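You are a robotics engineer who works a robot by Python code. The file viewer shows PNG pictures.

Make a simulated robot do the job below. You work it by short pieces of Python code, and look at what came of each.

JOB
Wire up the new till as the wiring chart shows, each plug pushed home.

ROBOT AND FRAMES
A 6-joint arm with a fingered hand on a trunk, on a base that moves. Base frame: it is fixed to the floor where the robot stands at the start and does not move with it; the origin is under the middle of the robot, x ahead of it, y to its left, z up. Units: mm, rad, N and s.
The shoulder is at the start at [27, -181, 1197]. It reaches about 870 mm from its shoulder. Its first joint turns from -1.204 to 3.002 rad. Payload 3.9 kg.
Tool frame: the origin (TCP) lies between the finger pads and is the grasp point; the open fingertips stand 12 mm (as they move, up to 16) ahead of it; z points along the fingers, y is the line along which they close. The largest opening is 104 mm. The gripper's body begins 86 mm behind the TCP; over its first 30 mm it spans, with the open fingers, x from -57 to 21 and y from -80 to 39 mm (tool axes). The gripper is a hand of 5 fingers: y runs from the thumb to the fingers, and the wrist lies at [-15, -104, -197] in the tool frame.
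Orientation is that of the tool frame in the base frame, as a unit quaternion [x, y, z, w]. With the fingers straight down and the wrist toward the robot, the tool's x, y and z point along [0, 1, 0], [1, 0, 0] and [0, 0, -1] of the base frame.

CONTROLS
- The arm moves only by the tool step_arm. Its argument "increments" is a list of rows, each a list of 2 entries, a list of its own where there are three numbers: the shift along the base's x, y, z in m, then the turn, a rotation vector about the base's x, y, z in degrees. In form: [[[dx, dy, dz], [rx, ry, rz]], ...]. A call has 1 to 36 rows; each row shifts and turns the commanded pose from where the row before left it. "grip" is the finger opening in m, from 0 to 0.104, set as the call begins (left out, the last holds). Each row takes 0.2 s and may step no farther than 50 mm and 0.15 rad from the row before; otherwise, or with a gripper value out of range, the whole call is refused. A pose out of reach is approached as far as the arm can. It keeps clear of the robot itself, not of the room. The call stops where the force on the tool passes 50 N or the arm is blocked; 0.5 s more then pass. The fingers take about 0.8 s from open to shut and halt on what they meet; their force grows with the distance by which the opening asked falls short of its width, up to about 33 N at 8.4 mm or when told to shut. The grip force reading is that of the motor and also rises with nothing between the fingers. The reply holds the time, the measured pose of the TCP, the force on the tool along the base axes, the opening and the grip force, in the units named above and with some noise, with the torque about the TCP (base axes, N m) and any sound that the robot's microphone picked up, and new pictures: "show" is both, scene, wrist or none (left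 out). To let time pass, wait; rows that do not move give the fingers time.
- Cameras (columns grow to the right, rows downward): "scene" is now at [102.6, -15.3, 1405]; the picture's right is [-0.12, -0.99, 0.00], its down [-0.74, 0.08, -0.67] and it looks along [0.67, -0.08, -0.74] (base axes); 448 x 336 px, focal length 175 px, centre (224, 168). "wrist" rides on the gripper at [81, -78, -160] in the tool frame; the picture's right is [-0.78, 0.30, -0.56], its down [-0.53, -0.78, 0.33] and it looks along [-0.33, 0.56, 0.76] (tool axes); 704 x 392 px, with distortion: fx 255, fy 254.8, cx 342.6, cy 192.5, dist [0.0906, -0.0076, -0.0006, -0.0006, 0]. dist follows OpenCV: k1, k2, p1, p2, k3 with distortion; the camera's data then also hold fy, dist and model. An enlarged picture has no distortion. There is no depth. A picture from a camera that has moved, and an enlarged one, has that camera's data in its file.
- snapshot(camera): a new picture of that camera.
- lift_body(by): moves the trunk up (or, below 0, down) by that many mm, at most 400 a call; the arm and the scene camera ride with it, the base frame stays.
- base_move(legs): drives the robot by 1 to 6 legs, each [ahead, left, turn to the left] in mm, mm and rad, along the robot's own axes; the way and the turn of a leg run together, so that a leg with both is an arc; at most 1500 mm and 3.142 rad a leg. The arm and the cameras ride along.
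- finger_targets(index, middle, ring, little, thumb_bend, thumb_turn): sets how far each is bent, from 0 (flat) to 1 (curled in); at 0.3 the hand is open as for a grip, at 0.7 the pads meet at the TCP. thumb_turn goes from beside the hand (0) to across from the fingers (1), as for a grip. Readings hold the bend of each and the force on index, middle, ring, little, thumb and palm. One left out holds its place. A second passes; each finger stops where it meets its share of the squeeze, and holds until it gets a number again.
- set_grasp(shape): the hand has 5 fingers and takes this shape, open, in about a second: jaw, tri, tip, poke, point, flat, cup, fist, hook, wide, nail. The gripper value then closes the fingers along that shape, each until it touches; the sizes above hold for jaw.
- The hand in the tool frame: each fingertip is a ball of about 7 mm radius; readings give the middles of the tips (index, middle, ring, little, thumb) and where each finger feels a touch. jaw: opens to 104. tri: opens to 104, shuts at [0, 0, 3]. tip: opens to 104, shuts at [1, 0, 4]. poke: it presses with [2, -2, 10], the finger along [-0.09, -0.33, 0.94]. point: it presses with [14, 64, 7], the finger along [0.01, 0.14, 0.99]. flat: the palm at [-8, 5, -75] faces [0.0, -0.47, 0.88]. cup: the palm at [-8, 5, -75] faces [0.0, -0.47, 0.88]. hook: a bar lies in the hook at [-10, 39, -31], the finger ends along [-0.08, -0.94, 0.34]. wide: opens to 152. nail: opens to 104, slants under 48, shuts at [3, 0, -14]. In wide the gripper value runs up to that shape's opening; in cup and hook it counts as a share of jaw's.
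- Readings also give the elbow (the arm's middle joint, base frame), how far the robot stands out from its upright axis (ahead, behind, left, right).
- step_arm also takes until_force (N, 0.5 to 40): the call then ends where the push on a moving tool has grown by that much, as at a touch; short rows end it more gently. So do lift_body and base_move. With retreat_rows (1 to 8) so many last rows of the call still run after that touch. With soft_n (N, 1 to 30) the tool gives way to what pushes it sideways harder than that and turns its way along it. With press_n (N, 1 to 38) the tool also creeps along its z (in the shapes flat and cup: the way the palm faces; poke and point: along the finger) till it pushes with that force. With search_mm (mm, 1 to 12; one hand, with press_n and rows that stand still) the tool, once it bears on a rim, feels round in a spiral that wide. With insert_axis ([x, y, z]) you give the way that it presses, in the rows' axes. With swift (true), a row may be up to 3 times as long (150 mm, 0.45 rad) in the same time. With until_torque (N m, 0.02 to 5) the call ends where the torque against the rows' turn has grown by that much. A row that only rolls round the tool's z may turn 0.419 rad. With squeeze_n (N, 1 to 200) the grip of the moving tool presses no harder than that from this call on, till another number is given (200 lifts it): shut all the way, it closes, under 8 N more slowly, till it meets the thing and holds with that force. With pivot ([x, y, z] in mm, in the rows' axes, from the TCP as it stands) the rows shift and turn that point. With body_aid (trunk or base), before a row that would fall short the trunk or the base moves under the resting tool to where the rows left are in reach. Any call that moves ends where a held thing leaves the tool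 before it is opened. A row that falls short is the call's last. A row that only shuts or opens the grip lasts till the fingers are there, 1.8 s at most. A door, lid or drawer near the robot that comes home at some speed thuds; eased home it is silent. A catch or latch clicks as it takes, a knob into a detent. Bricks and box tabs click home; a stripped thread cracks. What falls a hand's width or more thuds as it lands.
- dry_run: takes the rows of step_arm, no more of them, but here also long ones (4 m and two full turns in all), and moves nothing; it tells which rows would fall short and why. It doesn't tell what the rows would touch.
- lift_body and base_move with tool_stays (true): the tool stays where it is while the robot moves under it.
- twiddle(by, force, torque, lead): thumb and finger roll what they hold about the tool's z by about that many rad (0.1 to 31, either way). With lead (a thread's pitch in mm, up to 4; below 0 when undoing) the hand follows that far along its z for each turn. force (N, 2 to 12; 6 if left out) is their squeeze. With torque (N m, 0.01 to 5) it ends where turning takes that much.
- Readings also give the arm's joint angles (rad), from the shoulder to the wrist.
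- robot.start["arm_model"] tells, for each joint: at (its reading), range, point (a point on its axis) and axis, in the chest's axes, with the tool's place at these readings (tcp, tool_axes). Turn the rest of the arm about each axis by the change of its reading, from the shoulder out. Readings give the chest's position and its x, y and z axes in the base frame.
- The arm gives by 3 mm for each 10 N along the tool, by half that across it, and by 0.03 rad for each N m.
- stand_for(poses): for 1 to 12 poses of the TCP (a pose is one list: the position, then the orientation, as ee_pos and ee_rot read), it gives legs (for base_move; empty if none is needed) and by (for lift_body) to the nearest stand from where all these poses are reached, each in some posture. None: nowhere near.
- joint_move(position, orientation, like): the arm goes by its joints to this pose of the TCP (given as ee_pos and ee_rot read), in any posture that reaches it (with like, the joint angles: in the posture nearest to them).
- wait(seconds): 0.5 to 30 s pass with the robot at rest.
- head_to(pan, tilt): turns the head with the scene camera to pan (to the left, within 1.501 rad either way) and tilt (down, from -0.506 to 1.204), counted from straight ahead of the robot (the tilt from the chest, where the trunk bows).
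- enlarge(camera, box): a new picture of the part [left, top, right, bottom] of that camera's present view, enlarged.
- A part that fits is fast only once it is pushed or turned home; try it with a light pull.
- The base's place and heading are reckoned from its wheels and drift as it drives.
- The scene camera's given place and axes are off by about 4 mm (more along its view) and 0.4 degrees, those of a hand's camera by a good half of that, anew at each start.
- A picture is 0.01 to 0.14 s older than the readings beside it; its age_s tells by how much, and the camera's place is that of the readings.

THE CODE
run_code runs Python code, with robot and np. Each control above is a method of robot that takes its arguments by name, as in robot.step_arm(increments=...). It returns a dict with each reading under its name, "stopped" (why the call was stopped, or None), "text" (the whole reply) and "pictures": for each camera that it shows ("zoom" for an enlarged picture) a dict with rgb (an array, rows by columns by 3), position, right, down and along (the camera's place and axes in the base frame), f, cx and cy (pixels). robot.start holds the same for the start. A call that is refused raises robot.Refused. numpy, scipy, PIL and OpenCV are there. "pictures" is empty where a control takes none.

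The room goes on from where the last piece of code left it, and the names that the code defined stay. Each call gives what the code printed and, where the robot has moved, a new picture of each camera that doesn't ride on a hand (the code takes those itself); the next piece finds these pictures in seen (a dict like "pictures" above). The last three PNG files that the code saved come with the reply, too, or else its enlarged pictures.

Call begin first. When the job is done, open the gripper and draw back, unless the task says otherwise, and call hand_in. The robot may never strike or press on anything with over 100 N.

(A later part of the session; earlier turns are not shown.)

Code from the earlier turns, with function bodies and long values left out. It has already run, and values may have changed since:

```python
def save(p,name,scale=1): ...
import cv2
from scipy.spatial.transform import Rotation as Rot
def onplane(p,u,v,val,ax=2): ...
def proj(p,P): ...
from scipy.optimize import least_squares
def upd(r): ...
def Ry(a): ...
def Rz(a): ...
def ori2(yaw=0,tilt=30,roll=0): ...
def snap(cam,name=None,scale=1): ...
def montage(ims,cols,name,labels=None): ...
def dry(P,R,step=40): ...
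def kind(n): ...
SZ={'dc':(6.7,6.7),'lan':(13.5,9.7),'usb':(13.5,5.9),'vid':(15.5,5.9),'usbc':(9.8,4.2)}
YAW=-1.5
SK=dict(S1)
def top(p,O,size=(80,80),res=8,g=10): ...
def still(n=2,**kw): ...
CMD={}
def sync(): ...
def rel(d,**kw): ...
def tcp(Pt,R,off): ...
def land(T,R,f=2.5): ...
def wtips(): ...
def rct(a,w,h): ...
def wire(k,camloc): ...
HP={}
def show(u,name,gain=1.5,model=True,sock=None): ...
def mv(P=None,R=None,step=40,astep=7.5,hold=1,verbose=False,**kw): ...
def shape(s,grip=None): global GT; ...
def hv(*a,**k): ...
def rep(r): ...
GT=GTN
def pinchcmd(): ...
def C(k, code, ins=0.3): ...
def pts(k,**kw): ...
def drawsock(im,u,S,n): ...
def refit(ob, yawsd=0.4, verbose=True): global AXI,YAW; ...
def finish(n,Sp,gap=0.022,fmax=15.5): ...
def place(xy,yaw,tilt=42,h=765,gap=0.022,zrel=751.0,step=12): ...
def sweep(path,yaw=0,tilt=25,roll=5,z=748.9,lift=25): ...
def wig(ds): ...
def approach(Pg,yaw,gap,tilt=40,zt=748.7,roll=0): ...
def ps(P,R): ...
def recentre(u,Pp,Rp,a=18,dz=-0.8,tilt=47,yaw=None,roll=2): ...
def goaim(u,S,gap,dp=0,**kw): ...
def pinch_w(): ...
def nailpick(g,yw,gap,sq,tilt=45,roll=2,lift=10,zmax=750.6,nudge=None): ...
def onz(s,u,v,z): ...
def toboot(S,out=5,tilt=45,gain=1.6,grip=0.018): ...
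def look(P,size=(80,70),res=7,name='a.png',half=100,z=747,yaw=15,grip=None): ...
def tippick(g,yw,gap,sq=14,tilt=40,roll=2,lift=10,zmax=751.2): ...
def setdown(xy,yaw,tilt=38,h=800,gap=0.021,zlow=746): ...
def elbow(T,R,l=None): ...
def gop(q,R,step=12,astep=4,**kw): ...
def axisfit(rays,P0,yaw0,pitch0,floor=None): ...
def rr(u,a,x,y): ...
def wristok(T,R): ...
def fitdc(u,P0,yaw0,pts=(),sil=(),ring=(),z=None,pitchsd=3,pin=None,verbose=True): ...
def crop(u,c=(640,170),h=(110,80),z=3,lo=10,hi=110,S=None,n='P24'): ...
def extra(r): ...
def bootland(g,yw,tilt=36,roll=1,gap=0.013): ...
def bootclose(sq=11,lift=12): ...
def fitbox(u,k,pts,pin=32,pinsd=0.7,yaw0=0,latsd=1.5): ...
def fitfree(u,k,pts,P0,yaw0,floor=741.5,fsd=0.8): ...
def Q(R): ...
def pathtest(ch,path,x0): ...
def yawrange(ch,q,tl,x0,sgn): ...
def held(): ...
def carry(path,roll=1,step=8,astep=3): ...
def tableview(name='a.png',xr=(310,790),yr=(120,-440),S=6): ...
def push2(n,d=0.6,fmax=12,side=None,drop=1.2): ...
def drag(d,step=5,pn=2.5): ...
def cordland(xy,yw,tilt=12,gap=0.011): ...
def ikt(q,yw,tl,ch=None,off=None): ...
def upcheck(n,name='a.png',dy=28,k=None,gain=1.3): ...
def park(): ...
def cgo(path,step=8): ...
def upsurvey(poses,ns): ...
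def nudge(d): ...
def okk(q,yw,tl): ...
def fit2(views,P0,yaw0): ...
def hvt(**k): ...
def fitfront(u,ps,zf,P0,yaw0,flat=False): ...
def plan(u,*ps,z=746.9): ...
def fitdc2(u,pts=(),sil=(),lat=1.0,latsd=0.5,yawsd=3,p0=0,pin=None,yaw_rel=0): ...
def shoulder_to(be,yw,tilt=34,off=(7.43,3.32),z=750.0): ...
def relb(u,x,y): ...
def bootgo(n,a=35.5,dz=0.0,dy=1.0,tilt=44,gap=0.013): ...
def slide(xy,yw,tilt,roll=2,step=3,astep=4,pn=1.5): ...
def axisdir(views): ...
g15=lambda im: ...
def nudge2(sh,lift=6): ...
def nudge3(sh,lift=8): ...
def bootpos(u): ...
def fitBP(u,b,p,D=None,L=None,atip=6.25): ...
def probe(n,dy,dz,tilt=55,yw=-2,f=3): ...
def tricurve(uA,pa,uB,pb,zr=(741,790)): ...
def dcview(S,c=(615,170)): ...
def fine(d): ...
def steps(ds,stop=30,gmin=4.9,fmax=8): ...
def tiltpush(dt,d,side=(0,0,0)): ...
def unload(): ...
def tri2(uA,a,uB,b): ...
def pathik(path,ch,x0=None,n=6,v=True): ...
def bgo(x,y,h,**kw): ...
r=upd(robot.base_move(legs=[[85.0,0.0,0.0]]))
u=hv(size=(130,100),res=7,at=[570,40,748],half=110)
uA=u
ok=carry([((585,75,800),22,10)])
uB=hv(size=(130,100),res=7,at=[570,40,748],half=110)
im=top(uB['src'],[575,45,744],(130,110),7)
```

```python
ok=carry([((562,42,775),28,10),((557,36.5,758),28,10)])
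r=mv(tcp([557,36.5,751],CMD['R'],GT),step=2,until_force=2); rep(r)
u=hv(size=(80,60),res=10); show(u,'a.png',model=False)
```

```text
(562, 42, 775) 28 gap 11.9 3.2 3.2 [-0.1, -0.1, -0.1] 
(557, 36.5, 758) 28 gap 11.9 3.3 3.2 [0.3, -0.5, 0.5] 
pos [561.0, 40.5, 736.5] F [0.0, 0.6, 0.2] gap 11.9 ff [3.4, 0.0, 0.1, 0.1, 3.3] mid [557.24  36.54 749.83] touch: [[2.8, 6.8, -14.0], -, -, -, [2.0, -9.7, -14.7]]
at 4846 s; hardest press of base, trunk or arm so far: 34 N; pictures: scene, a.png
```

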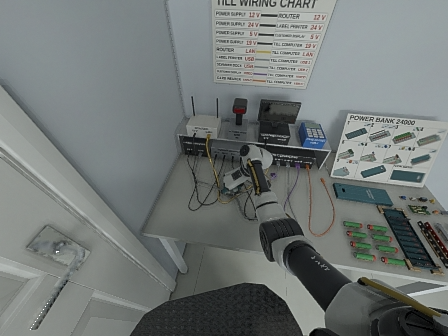

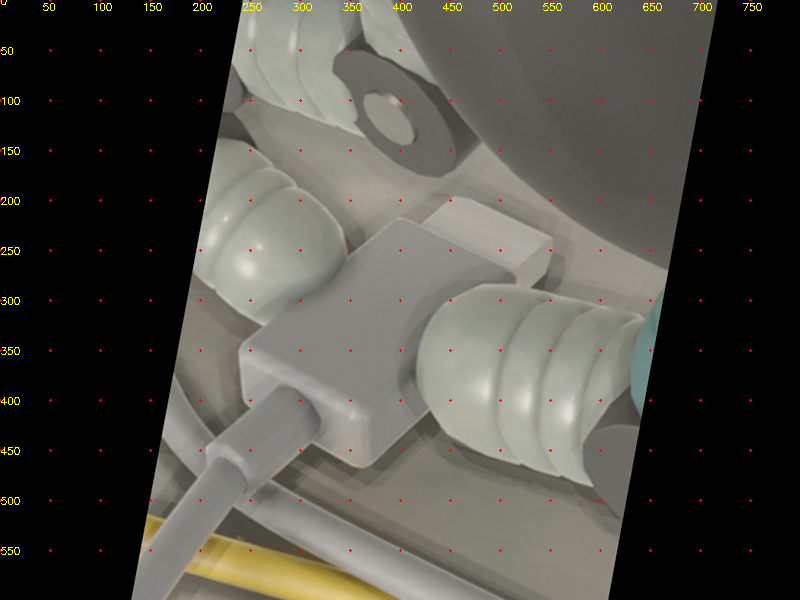

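```python
rel([-2.7,-1.4,0.5],step=2); r=rel([0,0,-2.2],step=1,until_force=1.5); rep(r)
r=still(5,grip=0.022); rep(r); u0=hv(size=(80,60),res=10)
rel([0,0,25],step=8); shape('tip',0.022)
mv(tcp([553,36,785],ori2(25,30,1),GT),ori2(25,30,1),step=10)
u=hv(size=(80,60),res=10,at=[555,36,747]); montage([show(x,None,model=False) for x in (u0,u)],2,'a.png')
```

```text
pos [559.2, 38.6, 735.3] F [-0.3, 0.3, -0.7] gap 11.9 ff [3.6, 0.1, 0.0, 0.1, 3.4] mid [554.86  34.84 749.02] touch: [[2.2, 6.7, -12.7], -, -, -, [1.8, -9.1, -14.2]] 
pos [559.3, 39.0, 735.5] F [0.09, 0.01, 0.24] gap 22.5 ff [0.1, 0.1, 0.0, 0.0, 0.0] mid [554.54  36.43 749.28]
at 4856 s; hardest press of base, trunk or arm so far: 34 N; pictures: scene, a.png
```

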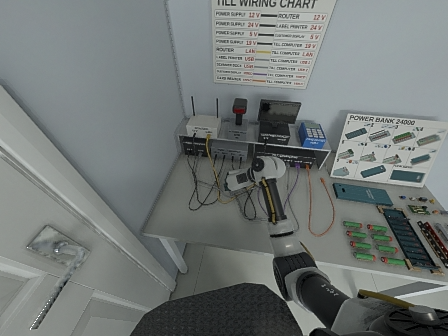

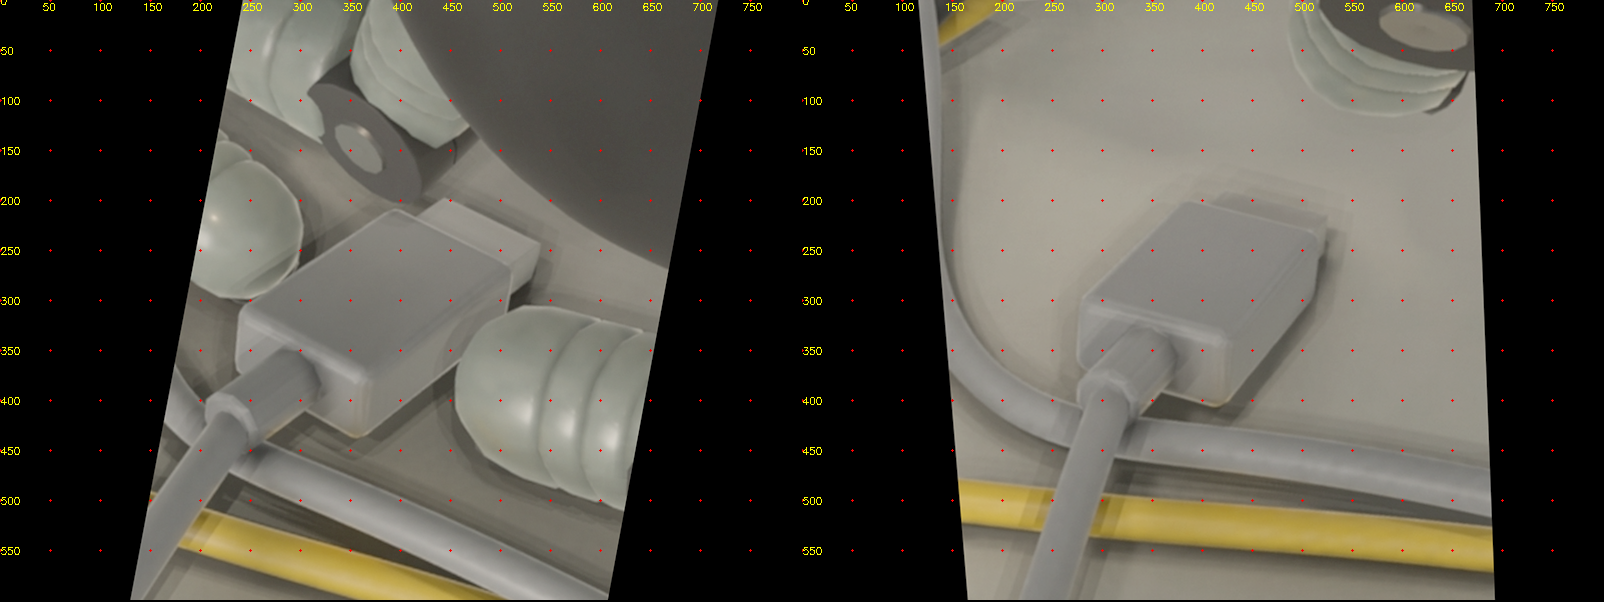

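```python
Pp,Rp=fitfree(u,'usb',pts('usb',rtl=(283,297),rtr=(423,335),ftl=(385,202),ftr=(517,235),rbr=(420,404),rbl=(278,365)),np.array([566,42,746.]),25)
G1=(Pp,Rp)
mv(CMD['P']+[0,0,70],step=15)
poses=[((640,60,905),5,30),((670,55,930),5,35),((665,0,925),-15,35),((680,75,915),15,40)]
for q,yw,tl in poses:
    R=ori2(yw,tl,1); T=tcp(q,R,GT); print(q,dry(T,R)[:50],elbow(T,R),wristok(T,R))
```

```text
front [565.29  41.   745.12] ypr [ 29.22 -13.4   -0.21] a17 [550.86  32.92 749.06] res [-0.1 -1.2  0.9 -1.2  0.3 -0.5  0.1 -0.6 -0.9  1.6 -0.2  1.6 -0.8 -0.1]
(640, 60, 905) every row is in reach (1.57, 949) (np.True_, array([ 563.,  -54., 1084.]), 249)
(670, 55, 930) every row is in reach (1.52, 963) (np.True_, array([ 577.,  -60., 1101.]), 249)
(665, 0, 925) every row is in reach (1.68, 937) (np.True_, array([ 539.,  -76., 1096.]), 275)
(680, 75, 915) every row is in reach (1.42, 967) (np.True_, array([ 595.,  -58., 1076.]), 220)
at 4858 s; hardest press of base, trunk or arm so far: 34 N; pictures: scene
```

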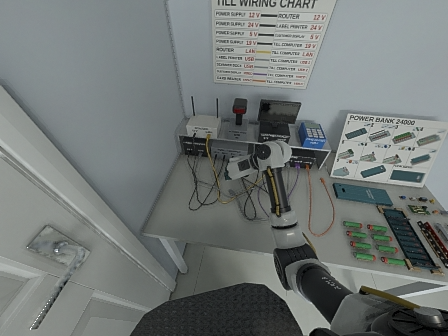

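```python
poses=[((640,60,905),5,30),((680,65,930),5,35),((700,60,935),15,30),((665,10,935),-15,35),((660,-110,975),-10,25),((690,-130,965),0,30)]
SK0={k:v.copy() for k,v in SK.items()}; YAW0=YAW
ob=upsurvey(poses[:4],['SUSB','DVID']); print([(n,np.round(uv-proj(z,SK[n])[0],1)) for n,z,uv in ob])
u=hv(size=(70,56),res=10,at=SK['SUSB']); im=show(u,None,model=False); drawsock(im,u,SK['SUSB'],'SUSB'); save(dict(rgb=im),'a.png')
```

```text
[('SUSB', array([  7.4, -29.5])), ('SUSB', array([ 14.8, -23. ])), ('SUSB', array([ -2.2, -26.9]))]
at 4866 s; hardest press of base, trunk or arm so far: 34 N; pictures: scene, a.png
```

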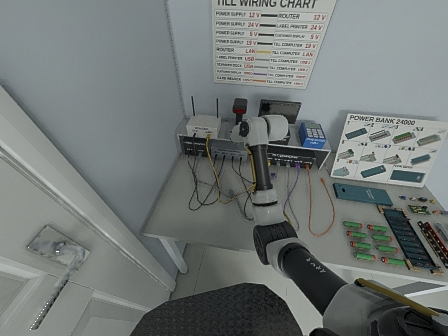

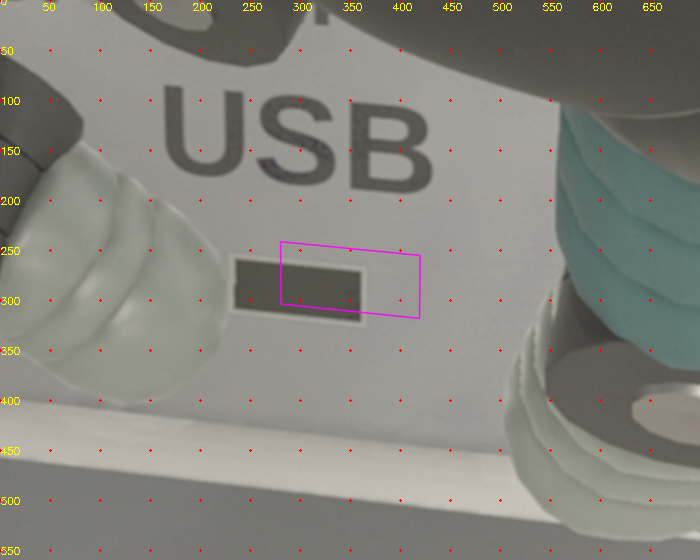

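```python
ob2=upsurvey([((660,10,975),-5,25),((670,-100,975),-5,25),((690,-135,965),5,30),((670,-190,960),-10,30),((690,-150,950),15,30)],['SUSB','DVID'])
print([(n,np.round(uv-proj(z,SK[n])[0],1)) for n,z,uv in ob2])
refit(ob+ob2); print(SK['SUSB'],SK['DVID'])
u=hv(size=(70,56),res=10,at=SK['DVID']); im=show(u,None,model=False); drawsock(im,u,SK['DVID'],'DVID'); save(dict(rgb=im),'a.png'); p=snap('wrist','c.png',2)
```

```text
[('DVID', array([  9.5, -34.6])), ('DVID', array([ 10.3, -28.5])), ('DVID', array([  7.4, -25.5])), ('DVID', array([ 14.8, -25.2]))]
refit [ 1.98  5.25 -1.6  -0.07] 7 rms 0.4355483423865153
[('SUSB', [0.1, -0.1]), ('SUSB', [-0.2, -0.5]), ('SUSB', [0.8, 0.7]), ('DVID', [0.2, -0.1]), ('DVID', [0.4, -0.2]), ('DVID', [-0.7, 0.5]), ('DVID', [-0.2, -0.0])]
YAW -2.0723623673460763
[766.57  35.36 892.84] [ 759.44 -169.46  892.01]
at 4874 s; hardest press of base, trunk or arm so far: 34 N; pictures: scene, a.png, c.png
```

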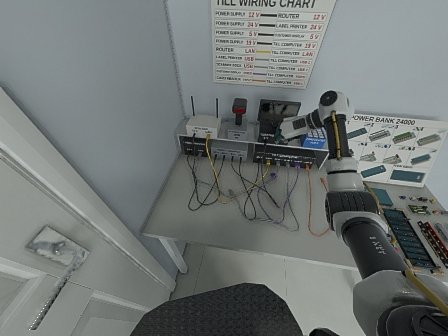

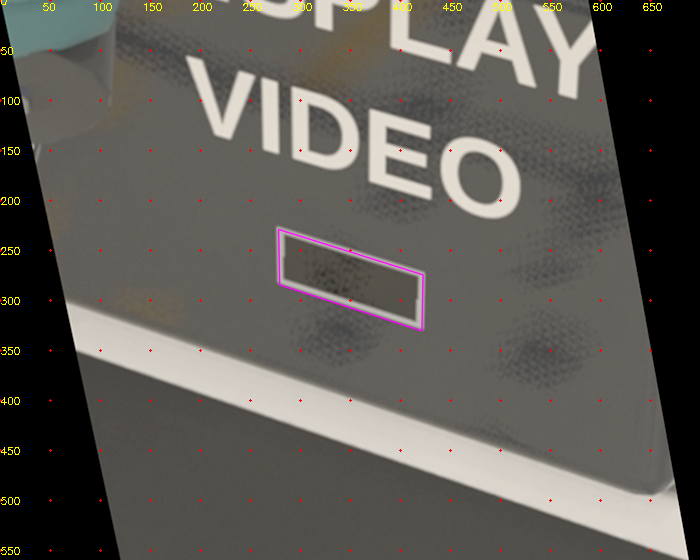

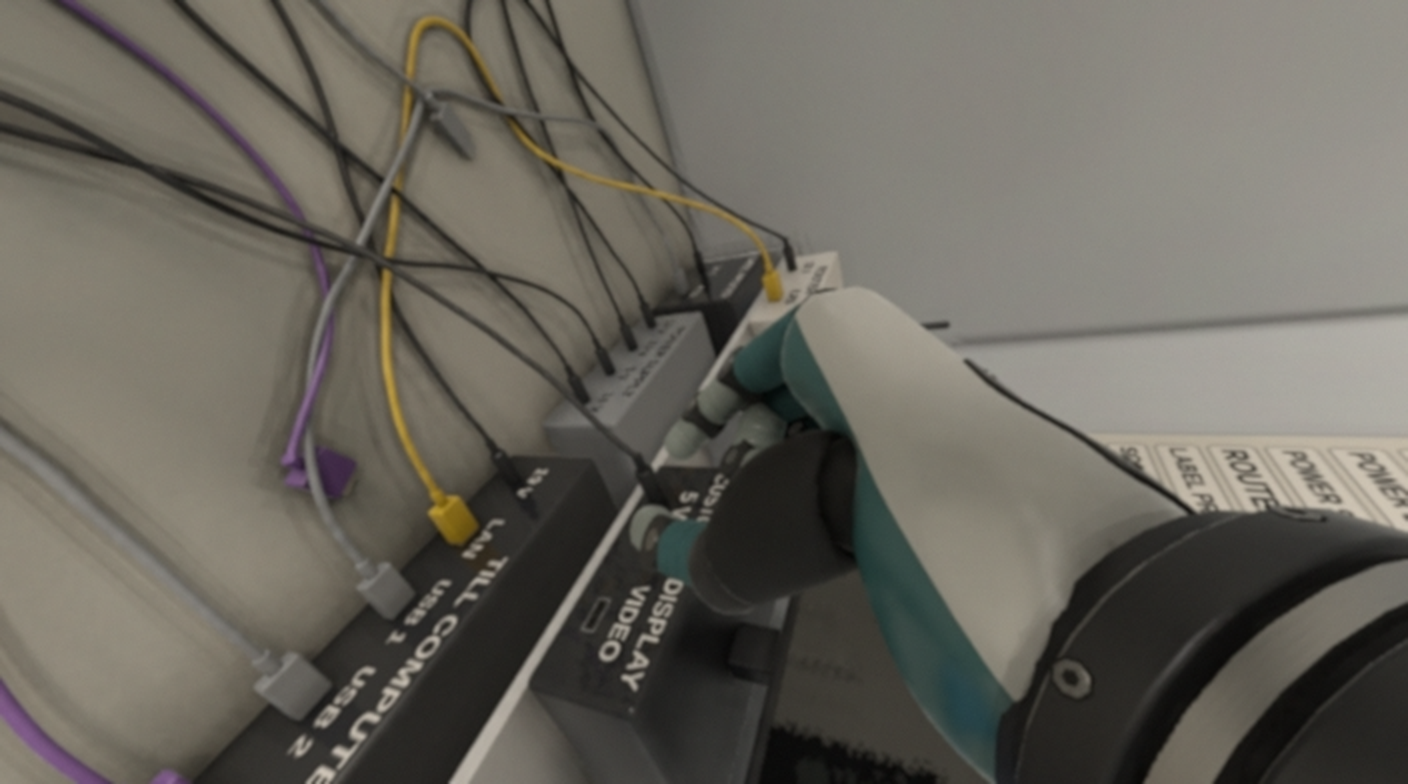

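```python
still(5,grip=0.0,squeeze_n=4)
uD=probe('DVID',-14,0)
mv(tcp([690,-170,975],ori2(-2,40,1),GT),ori2(-2,40,1),step=20); mv(tcp([690,20,975],ori2(-2,40,1),GT),step=25)
uS=probe('SUSB',-14,0)
montage([drawsock(show(x,None,model=False),x,SK[n],n) for x,n in ((uD,'DVID'),(uS,'SUSB'))],2,'a.png')
```

```text
DVID every row is in reach (1.43, 967)
F [-1.26, 0.16, 0.02] 0.0 0.1 balls -11.3 -10.6 touch [] []
F [-1.54, -0.32, 0.26] 0.0 0.0 balls -11.3 -10.6 touch [] []
F [-1.27, 0.14, 0.04] 0.0 0.1 balls -11.3 -10.6 touch [] []
SUSB every row is in reach (1.36, 946)
F [-1.3, 0.42, -0.14] 0.1 0.1 balls -9.3 -8.7 touch [] []
F [-1.34, 0.61, -0.06] 0.0 0.0 balls -9.3 -8.7 touch [] []
F [-0.84, 0.22, 0.15] 0.0 0.0 balls -9.3 -8.7 touch [] []
at 4903 s; hardest press of base, trunk or arm so far: 34 N; pictures: scene, a.png
```

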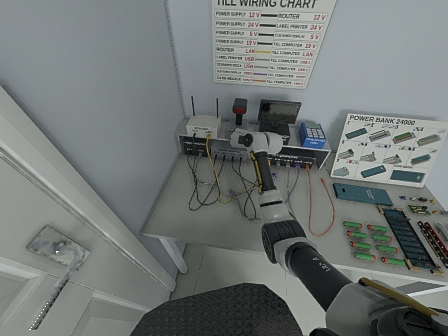

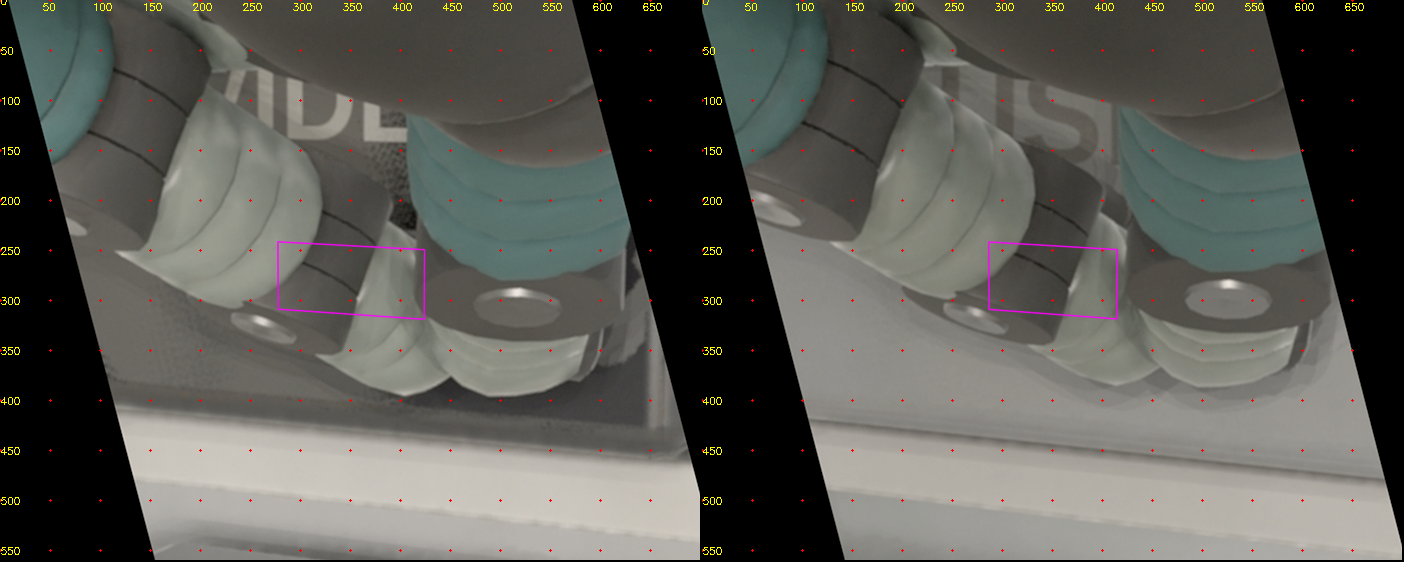

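```python
SK['SUSB']=SK['SUSB']+[-0.8,0,0.6]; SK['DVID']=SK['DVID']+[-2.0,0,1.5]; SK['D5']=SK['D5']+[-1.5,0,1.3]; SK['CUSBC']=SK['CUSBC']+[-2.5,0,1.6]
for n in SK:
    if SK[n][2]<800: SK[n]=SK[n]+[-1.5,0,1.6]
Pp,Rp=G1; g=Pp-Rp[:,0]*21; print(g)
mv(tcp([640,40,900],ori2(15,38,1),GT),ori2(15,38,1),step=20,grip=0.021)
mv(tcp([570,38,830],ori2(29,35,1),GT),ori2(29,35,1),step=20)
T,Rg=approach(g,29,0.021,tilt=35,roll=1,zt=749.5)
u=hv(size=(80,60),res=10,at=g); show(u,'a.png',model=False); print(wtips())
```

```text
[547.46  31.03 749.99]
(array([541.01,  45.59, 762.75]), array([557.55,  14.97, 762.55]))
at 4911 s; hardest press of base, trunk or arm so far: 34 N; pictures: scene, a.png
```

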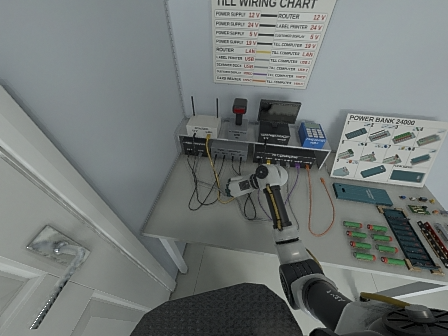

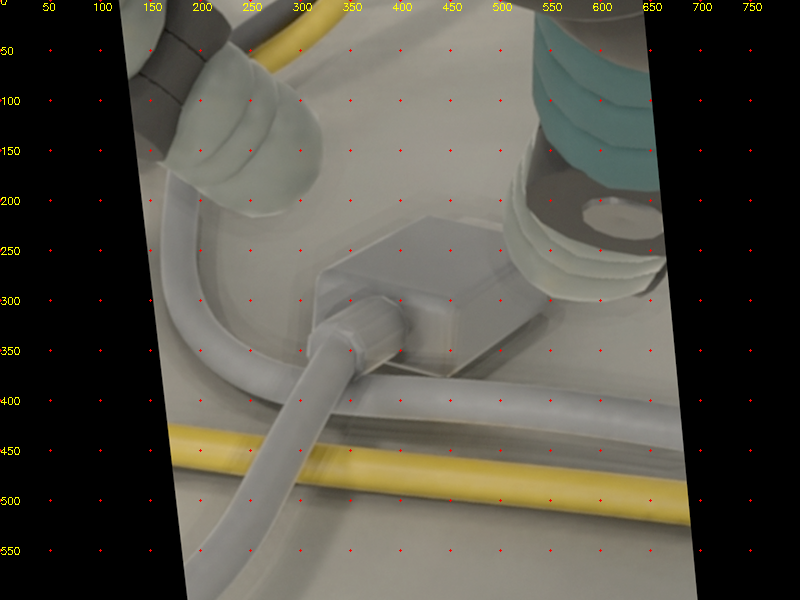

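```python
Pp,Rp=fitfree(u,'usb',pts('usb',rtl=(318,272),rtr=(452,303),ftl=(430,216),rbr=(447,376)),G1[0],29)
print(Rp.T@(onplane(u,450,398,743.8)-Pp))
g=Pp-Rp[:,0]*21.5; print(g, pinch_w(), pinchcmd())
T=tcp([g[0],g[1],749.5],Rg,GT); mv(T+[0,0,11],Rg,step=3); land(T,Rg,f=1.8); rep(still(3))
u=hv(size=(80,60),res=10); show(u,'a.png',model=False); print(Rp.T@(wtips()[0]-Pp),Rp.T@(wtips()[1]-Pp))
```

```text
front [564.78  39.11 745.28] ypr [ 28.6  -11.62  -2.43] a17 [550.16  31.14 748.71] res [-0.1 -0.   0.1 -1.3  0.  -0.3 -0.   1.5 -0.5 -0.4]
[-23.7   -6.86  -6.68]
[546.29  29.03 749.61] [549.28  30.28 762.65] [547.77  30.75 763.34]
landed [0.52 1.44 0.4 ] tips [538.31  46.   750.56] [556.16  14.06 749.79]
pos [545.2, 30.1, 752.8] F [0.15, -0.02, 0.71] gap 19.0 ff [0.1, 0.0, 0.1, 0.1, 0.5] mid [547.28  29.95 749.67] touch: [-, -, -, -, [3.1, -22.8, 12.1]] 
[-20.38  18.53   0.72] [-20.1  -16.72  -1.12]
at 4915 s; hardest press of base, trunk or arm so far: 34 N; pictures: scene, a.png
```

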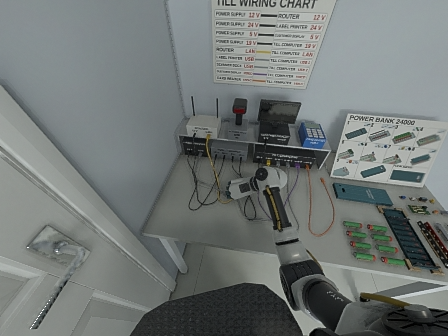

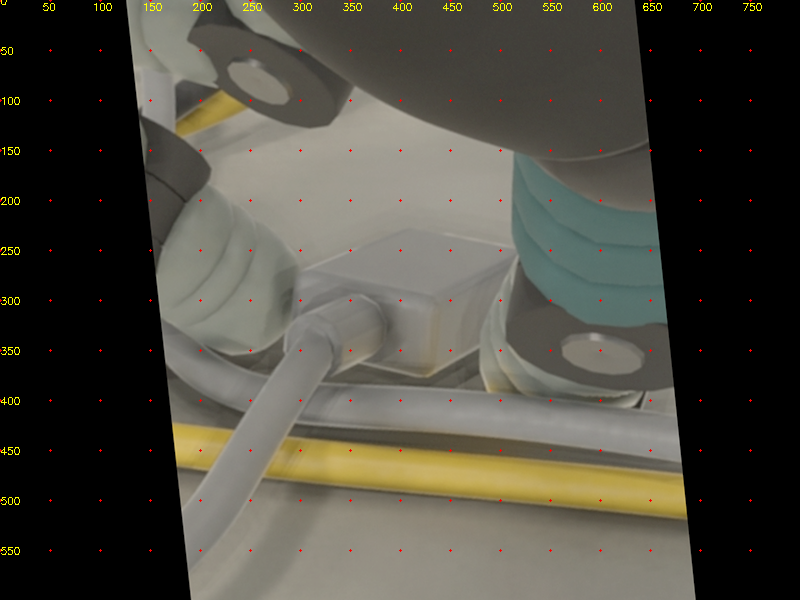

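```python
rel([0,0,0.4],step=1)
r=still(7,grip=0.0,squeeze_n=8); rep(r); u0=hv(size=(80,60),res=10)
r=rel([0,0,12],step=3); rep(r); u=hv(size=(80,60),res=10); montage([show(x,None,model=False) for x in (u0,u)],2,'a.png')
```

```text
pos [545.4, 29.2, 753.6] F [-0.07, 0.23, 0.06] gap 9.6 ff [8.2, 0.0, 0.0, 0.0, 8.2] mid [547.37  28.59 750.48] touch: [[1.2, 7.8, 3.9], -, -, -, [-0.3, -8.5, 3.2]] 
pos [545.2, 28.1, 764.6] F [1.3, 0.6, -0.6] gap 9.6 ff [8.3, 0.1, 0.0, 0.0, 8.3] mid [547.29  27.9  761.58] touch: [[1.1, 6.7, 4.4], -, -, -, [0.6, -9.2, 3.1]]
at 4920 s; hardest press of base, trunk or arm so far: 34 N; pictures: scene, a.png
```

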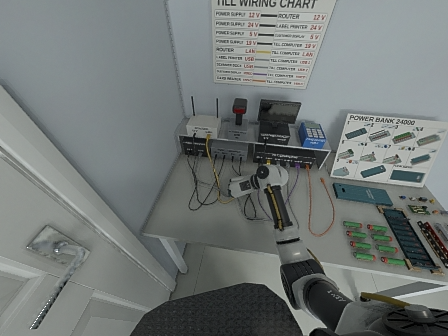

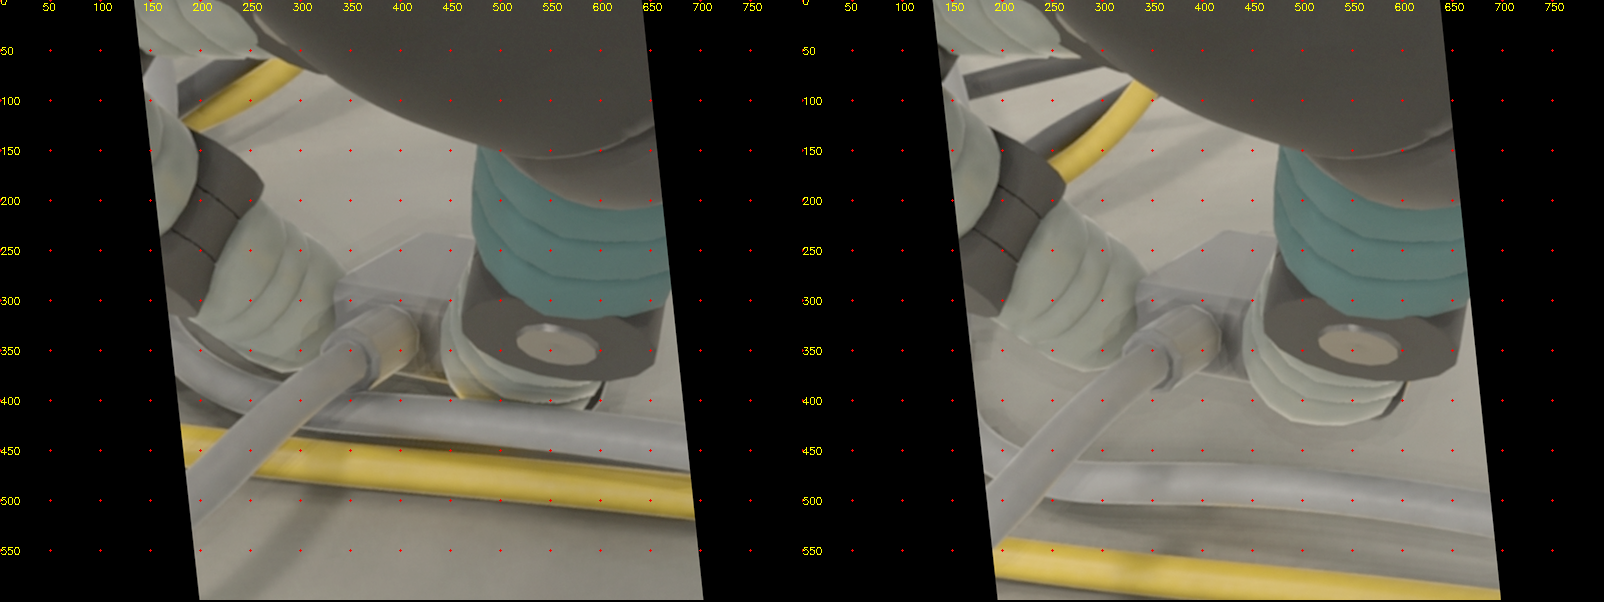

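```python
r=still(3,grip=0.0,squeeze_n=12); rep(r)
ok=carry([((560,30,810),25,36),((610,35,860),15,40),((660,36,890),5,44),((700,37,897),-4,45)],step=10); print(ok)
u=hv(size=(70,56),res=12); im=show(u,None,model=False); drawsock(im,u,SK['SUSB'],'SUSB'); save(dict(rgb=im),'a.png'); p=snap('wrist','c.png',2); tableview('b.png')
```

```text
pos [545.0, 28.5, 764.8] F [-0.19, 0.09, -0.26] gap 9.0 ff [12.0, 0.0, 0.0, 0.0, 12.0] mid [547.09  28.3  761.78] touch: [[0.3, 7.3, 3.8], -, -, -, [0.1, -8.5, 2.7]] 
(560, 30, 810) 25 gap 9.0 11.9 11.8 [-0.4, 1.4, -0.9] 
(610, 35, 860) 15 gap 9.0 12.0 11.9 [-0.8, 0.3, -0.8] 
(660, 36, 890) 5 gap 8.9 11.9 11.9 [0.0, -0.1, -0.4] 
(700, 37, 897) -4 gap 8.9 11.9 11.9 [-0.1, -1.2, 0.0] 
True
at 4928 s; hardest press of base, trunk or arm so far: 34 N; pictures: scene, a.png, c.png, b.png
```

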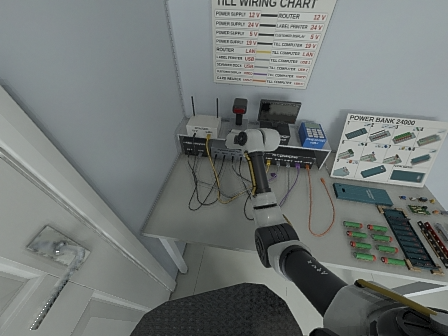

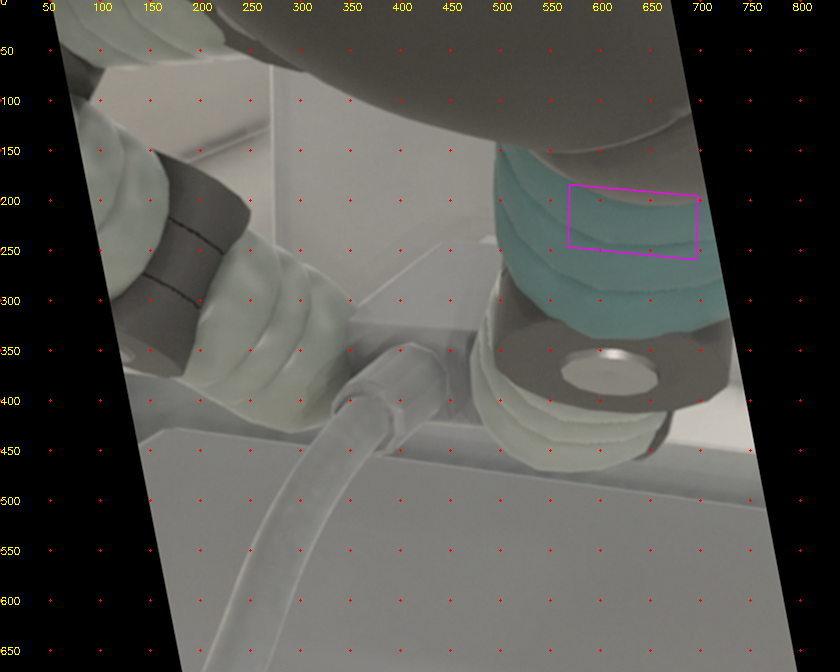

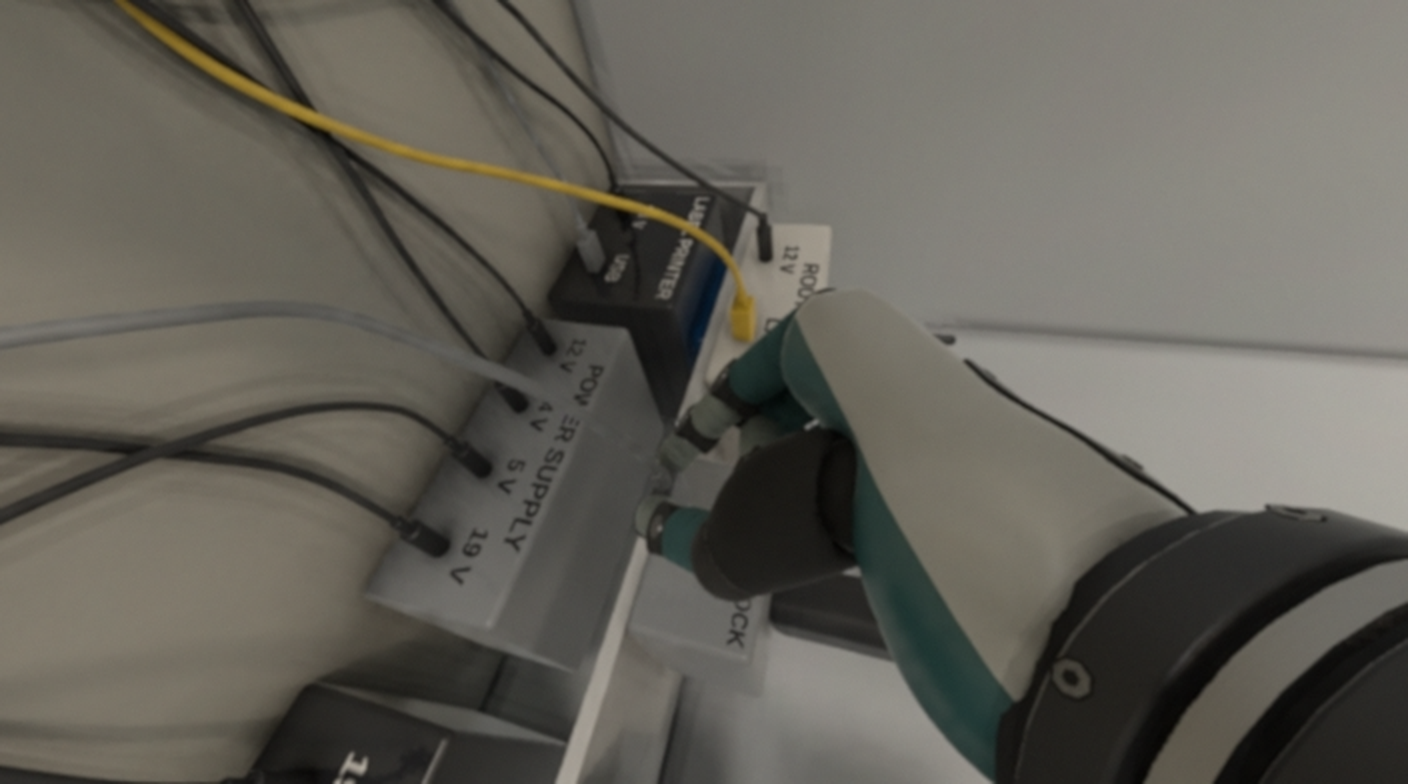

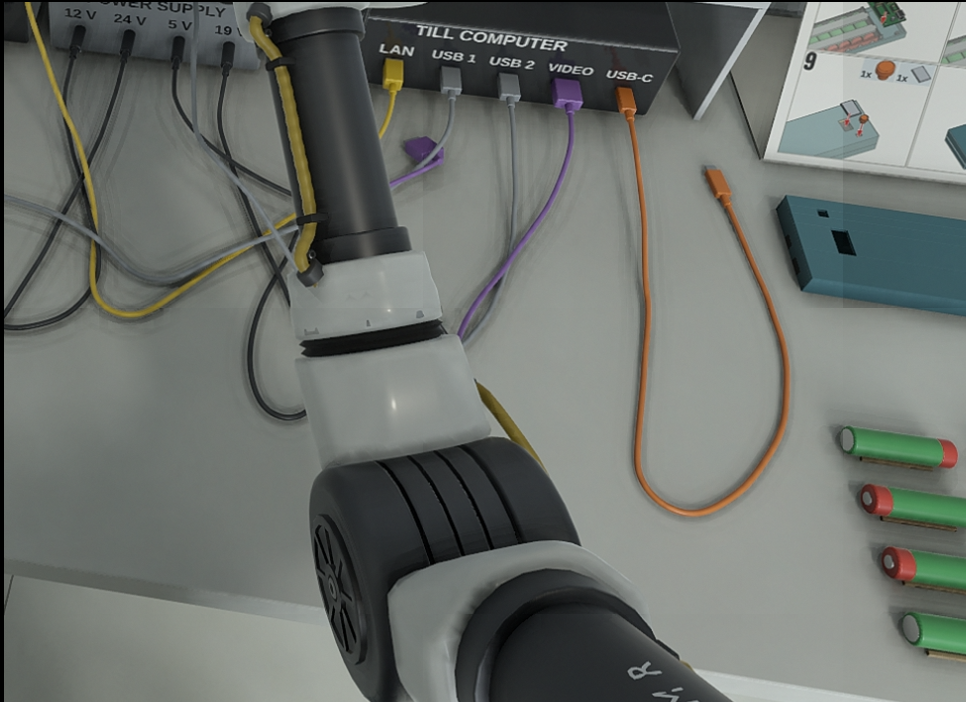

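```python
g=u['rgb'][230:460,320:520].mean(2); print(np.percentile(g,[1,10,50,90,99]))
save(dict(rgb=crop(u,c=(420,340),h=(120,125),z=4,lo=np.percentile(g,2),hi=np.percentile(g,99))),'a.png')
```

```text
[ 38.67  58.    89.   104.67 112.33]
at 4928 s; hardest press of base, trunk or arm so far: 34 N; pictures: a.png
```

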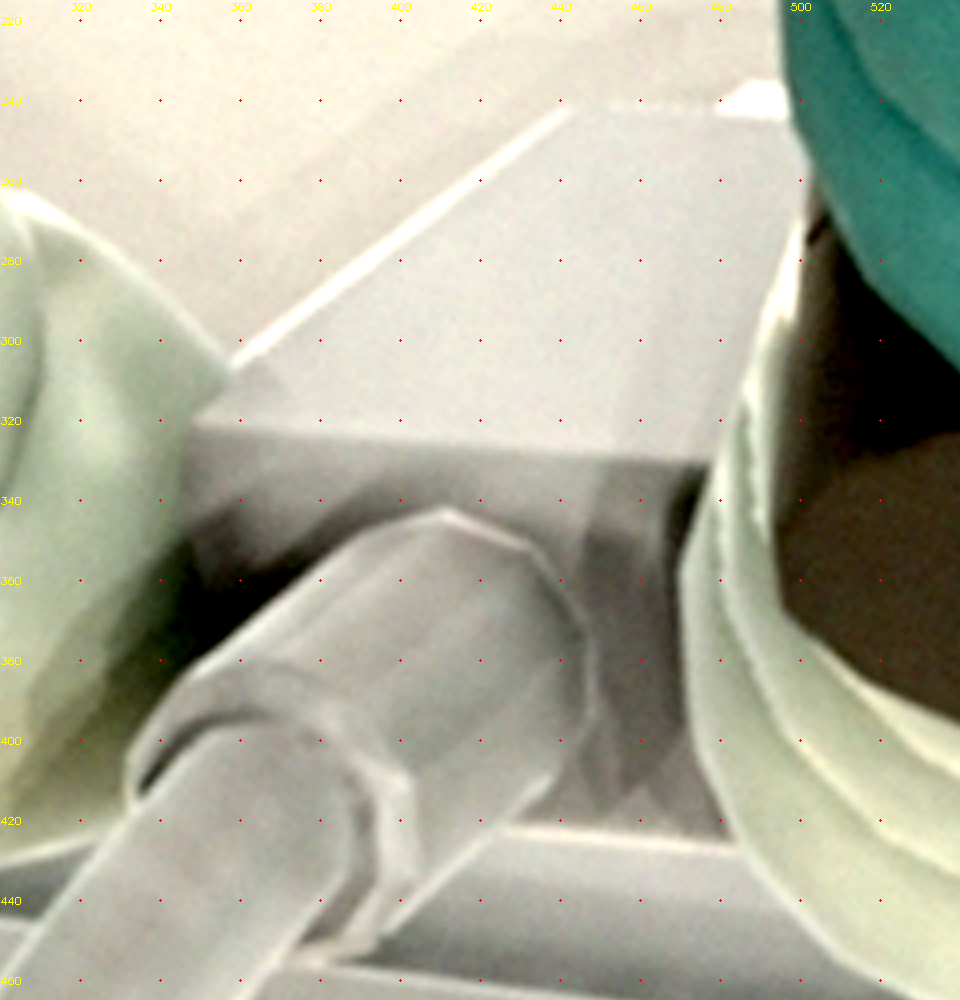

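```python
Pp,Rp=fitbox(u,'usb',pts('usb',ftl=(444,242),rtl=(342,321),Ttl=(489,236),base=(408,381),boot=(367,418)),pin=21.5,pinsd=1.0)
def ov(u,Pp,Rp,k,c,h=(130,125),z=4,lo=50,hi=115,S=None,n=None):
    im=np.clip((u['rgb'].astype(float)-lo)/(hi-lo),0,1)**0.8*255; im=cv2.resize(np.ascontiguousarray(im.astype(np.uint8)),None,fx=z,fy=z,interpolation=cv2.INTER_CUBIC)
    for l in wire(k,Rp.T@(u['position']-Pp)):
        cv2.polylines(im,[np.round(((proj(u,Pp+l@Rp.T)+0.5)*z-0.5)*16).astype(np.int32)],False,(0,200,0),1,cv2.LINE_AA,4)
    if S is not None:
        w,hh=SZ[kind(n)]; l=rct(0,w+1.4,hh+1.4); cv2.polylines(im,[np.round(((proj(u,S+l@Rz(YAW).T)+0.5)*z-0.5)*16).astype(np.int32)],False,(255,0,255),1,cv2.LINE_AA,4)
    x0,y0=max(c[0]-h[0],0),max(c[1]-h[1],0); im=np.ascontiguousarray(im[y0*z:(c[1]+h[1])*z,x0*z:(c[0]+h[0])*z])
    for x in range((x0//20+1)*20,c[0]+h[0],20):
        cv2.putText(im,str(x),((x-x0)*z-10,10),0,0.35,(255,255,0),1)
        for y in range((y0//20+1)*20,c[1]+h[1],20):
            cv2.circle(im,((x-x0)*z,(y-y0)*z),1,(255,0,0),-1); cv2.putText(im,str(y),(0,(y-y0)*z+4),0,0.35,(255,255,0),1)
    return im
save(dict(rgb=ov(u,Pp,Rp,'usb',(420,340))),'a.png')
```

```text
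plug front [722.48  34.01 896.55] ypr [-0.19  1.21  4.99] pinch in plug [-22.16   1.98   0.73] res [-0.3 -1.  -2.2 -1.4  0.4  1.1  1.8  0.3  0.2  0.9 -0.7  0.7  0.5 -0.1 -0. ]
at 4928 s; hardest press of base, trunk or arm so far: 34 N; pictures: a.png
```

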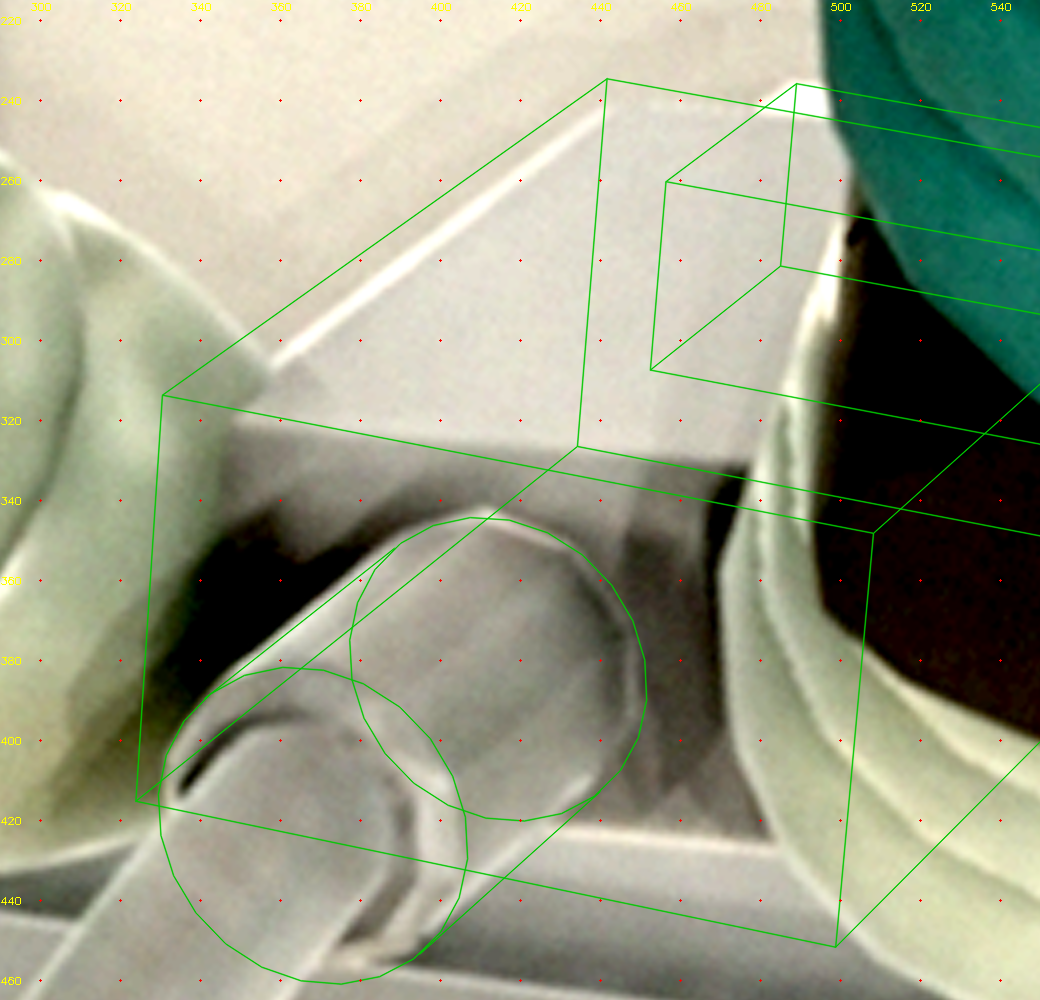

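```python
def fitbox2(u,k,pts,lines,pin=21.5,pinsd=1.0,yaw0=0,latsd=1.5,ins=0.35):
    P,R=u['tool']; G=P+R@u['mid']; R0=Rz(yaw0); P0=G+R0@[pin,0,-1]; sc=u['f']/np.linalg.norm(P0-u['position'])
    def get(v): return P0+v[:3],R0@Rot.from_rotvec(np.radians(v[3:])).as_matrix()
    def f(v):
        Pp,Rp=get(v); e=[]
        for a,w,h,x,y in pts: e+=list((proj(u,Pp+Rp@[a,w,h])[0]-[x,y])/sc/0.35)
        for ca,cb,qs in lines:
            A=proj(u,Pp+Rp@np.array(C(k,ca,ins)))[0]; B=proj(u,Pp+Rp@np.array(C(k,cb,ins)))[0]; d=(B-A)/np.linalg.norm(B-A); n=np.array([-d[1],d[0]])
            es=[(np.array(q)-A)@n/sc for q in qs]; e+=[np.mean(es)/0.25]
            if len(qs)>1: e+=[(es[-1]-es[0])/0.12]
        loc=Rp.T@(G-Pp); e+=[(loc[0]+pin)/pinsd,(loc[1]-1)/latsd,v[3]/10,v[4]/15,v[5]/15]
        return np.array(e)
    s=least_squares(f,np.zeros(6)); Pp,Rp=get(s.x)
    print('plug front',Pp,'ypr',Rot.from_matrix(Rp).as_euler('ZYX',degrees=True)*[1,-1,1],'pinch in plug',Rp.T@(G-Pp),'res',np.round(s.fun,1))
    HP.update(k=k,P=R.T@(Pp-P),R=R.T@Rp); return Pp,Rp
Pp,Rp=fitbox2(u,'usb',pts('usb',ftl=(444,242),Ttl=(489,236),base=(411,381),boot=(367,418)),[('rtl','rtr',[(352,321),(476,331)]),('rbl','rbr',[(430,421.5),(484,426.5)]),('rtl','ftl',[(359,305),(440,243)])])
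save(dict(rgb=ov(u,Pp,Rp,'usb',(420,340))),'a.png')
```

```text
plug front [722.35  33.71 897.4 ] ypr [-0.53  2.16 -1.7 ] pinch in plug [-22.06   2.07   0.47] res [-0.9 -0.8  0.5  0.2  1.  -0.9  0.3  0.1 -0.8  0.4 -1.1  0.   1.  -0.8 -0.6  0.7 -0.2 -0.1 -0. ]
at 4928 s; hardest press of base, trunk or arm so far: 34 N; pictures: a.png
```

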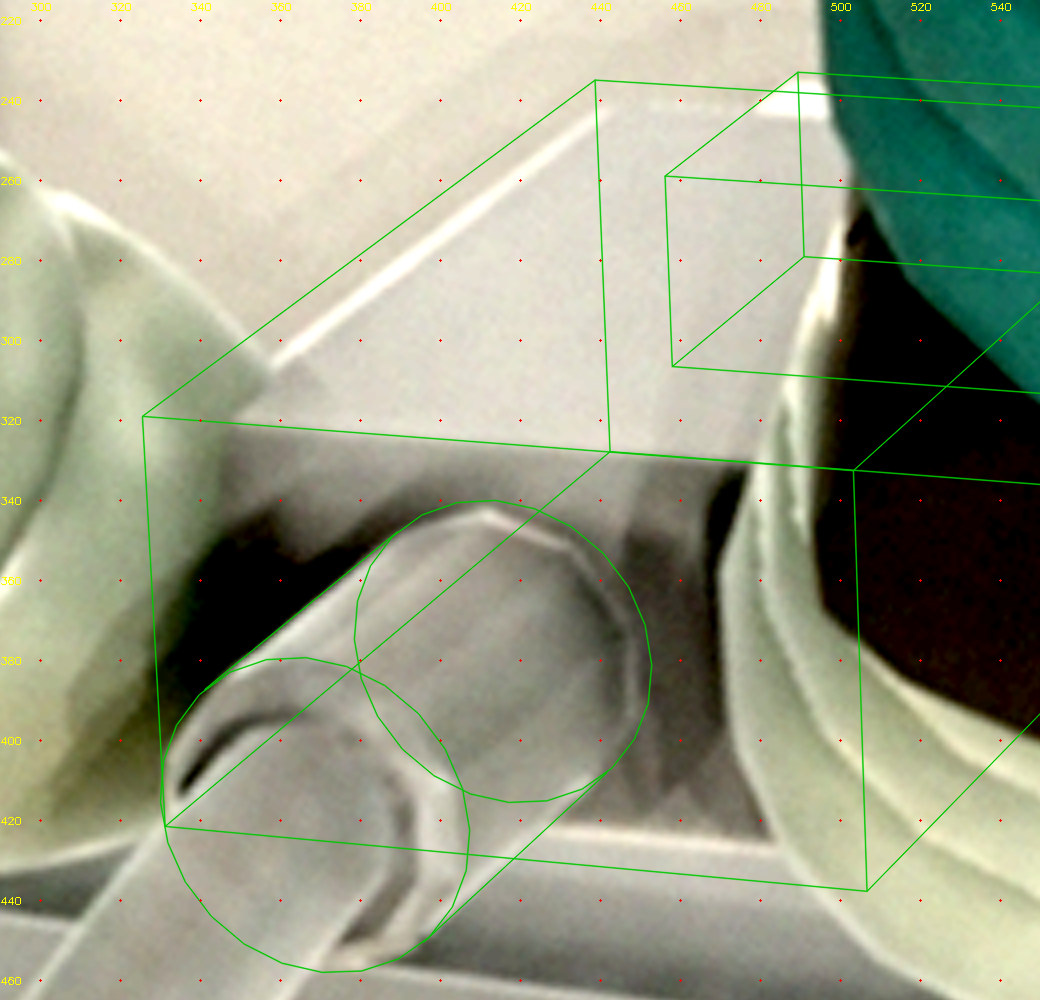

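```python
r=goaim(u,SK['SUSB'],5); rep(r)
u=hv(size=(70,56),res=12); P,R=u['tool']; Pp,Rp=P+R@HP['P'],R@HP['R']; print(Pp+Rp[:,0]*9-SK['SUSB'])
save(dict(rgb=ov(u,Pp,Rp,'usb',(450,310),h=(140,150),z=3,lo=20,hi=125,S=SK['SUSB'],n='SUSB')),'a.png')
```

```text
pos [727.5, 40.3, 895.5] F [0.3, 0.0, -0.1] gap 8.9 ff [11.9, 0.0, 0.1, 0.0, 11.9] mid [729.51  38.97 892.72] touch: [[-0.6, 6.7, 4.9], -, -, -, [-0.4, -9.0, 3.3]] 
[-5.08 -0.18 -0.6 ]
at 4930 s; hardest press of base, trunk or arm so far: 34 N; pictures: scene, a.png
```

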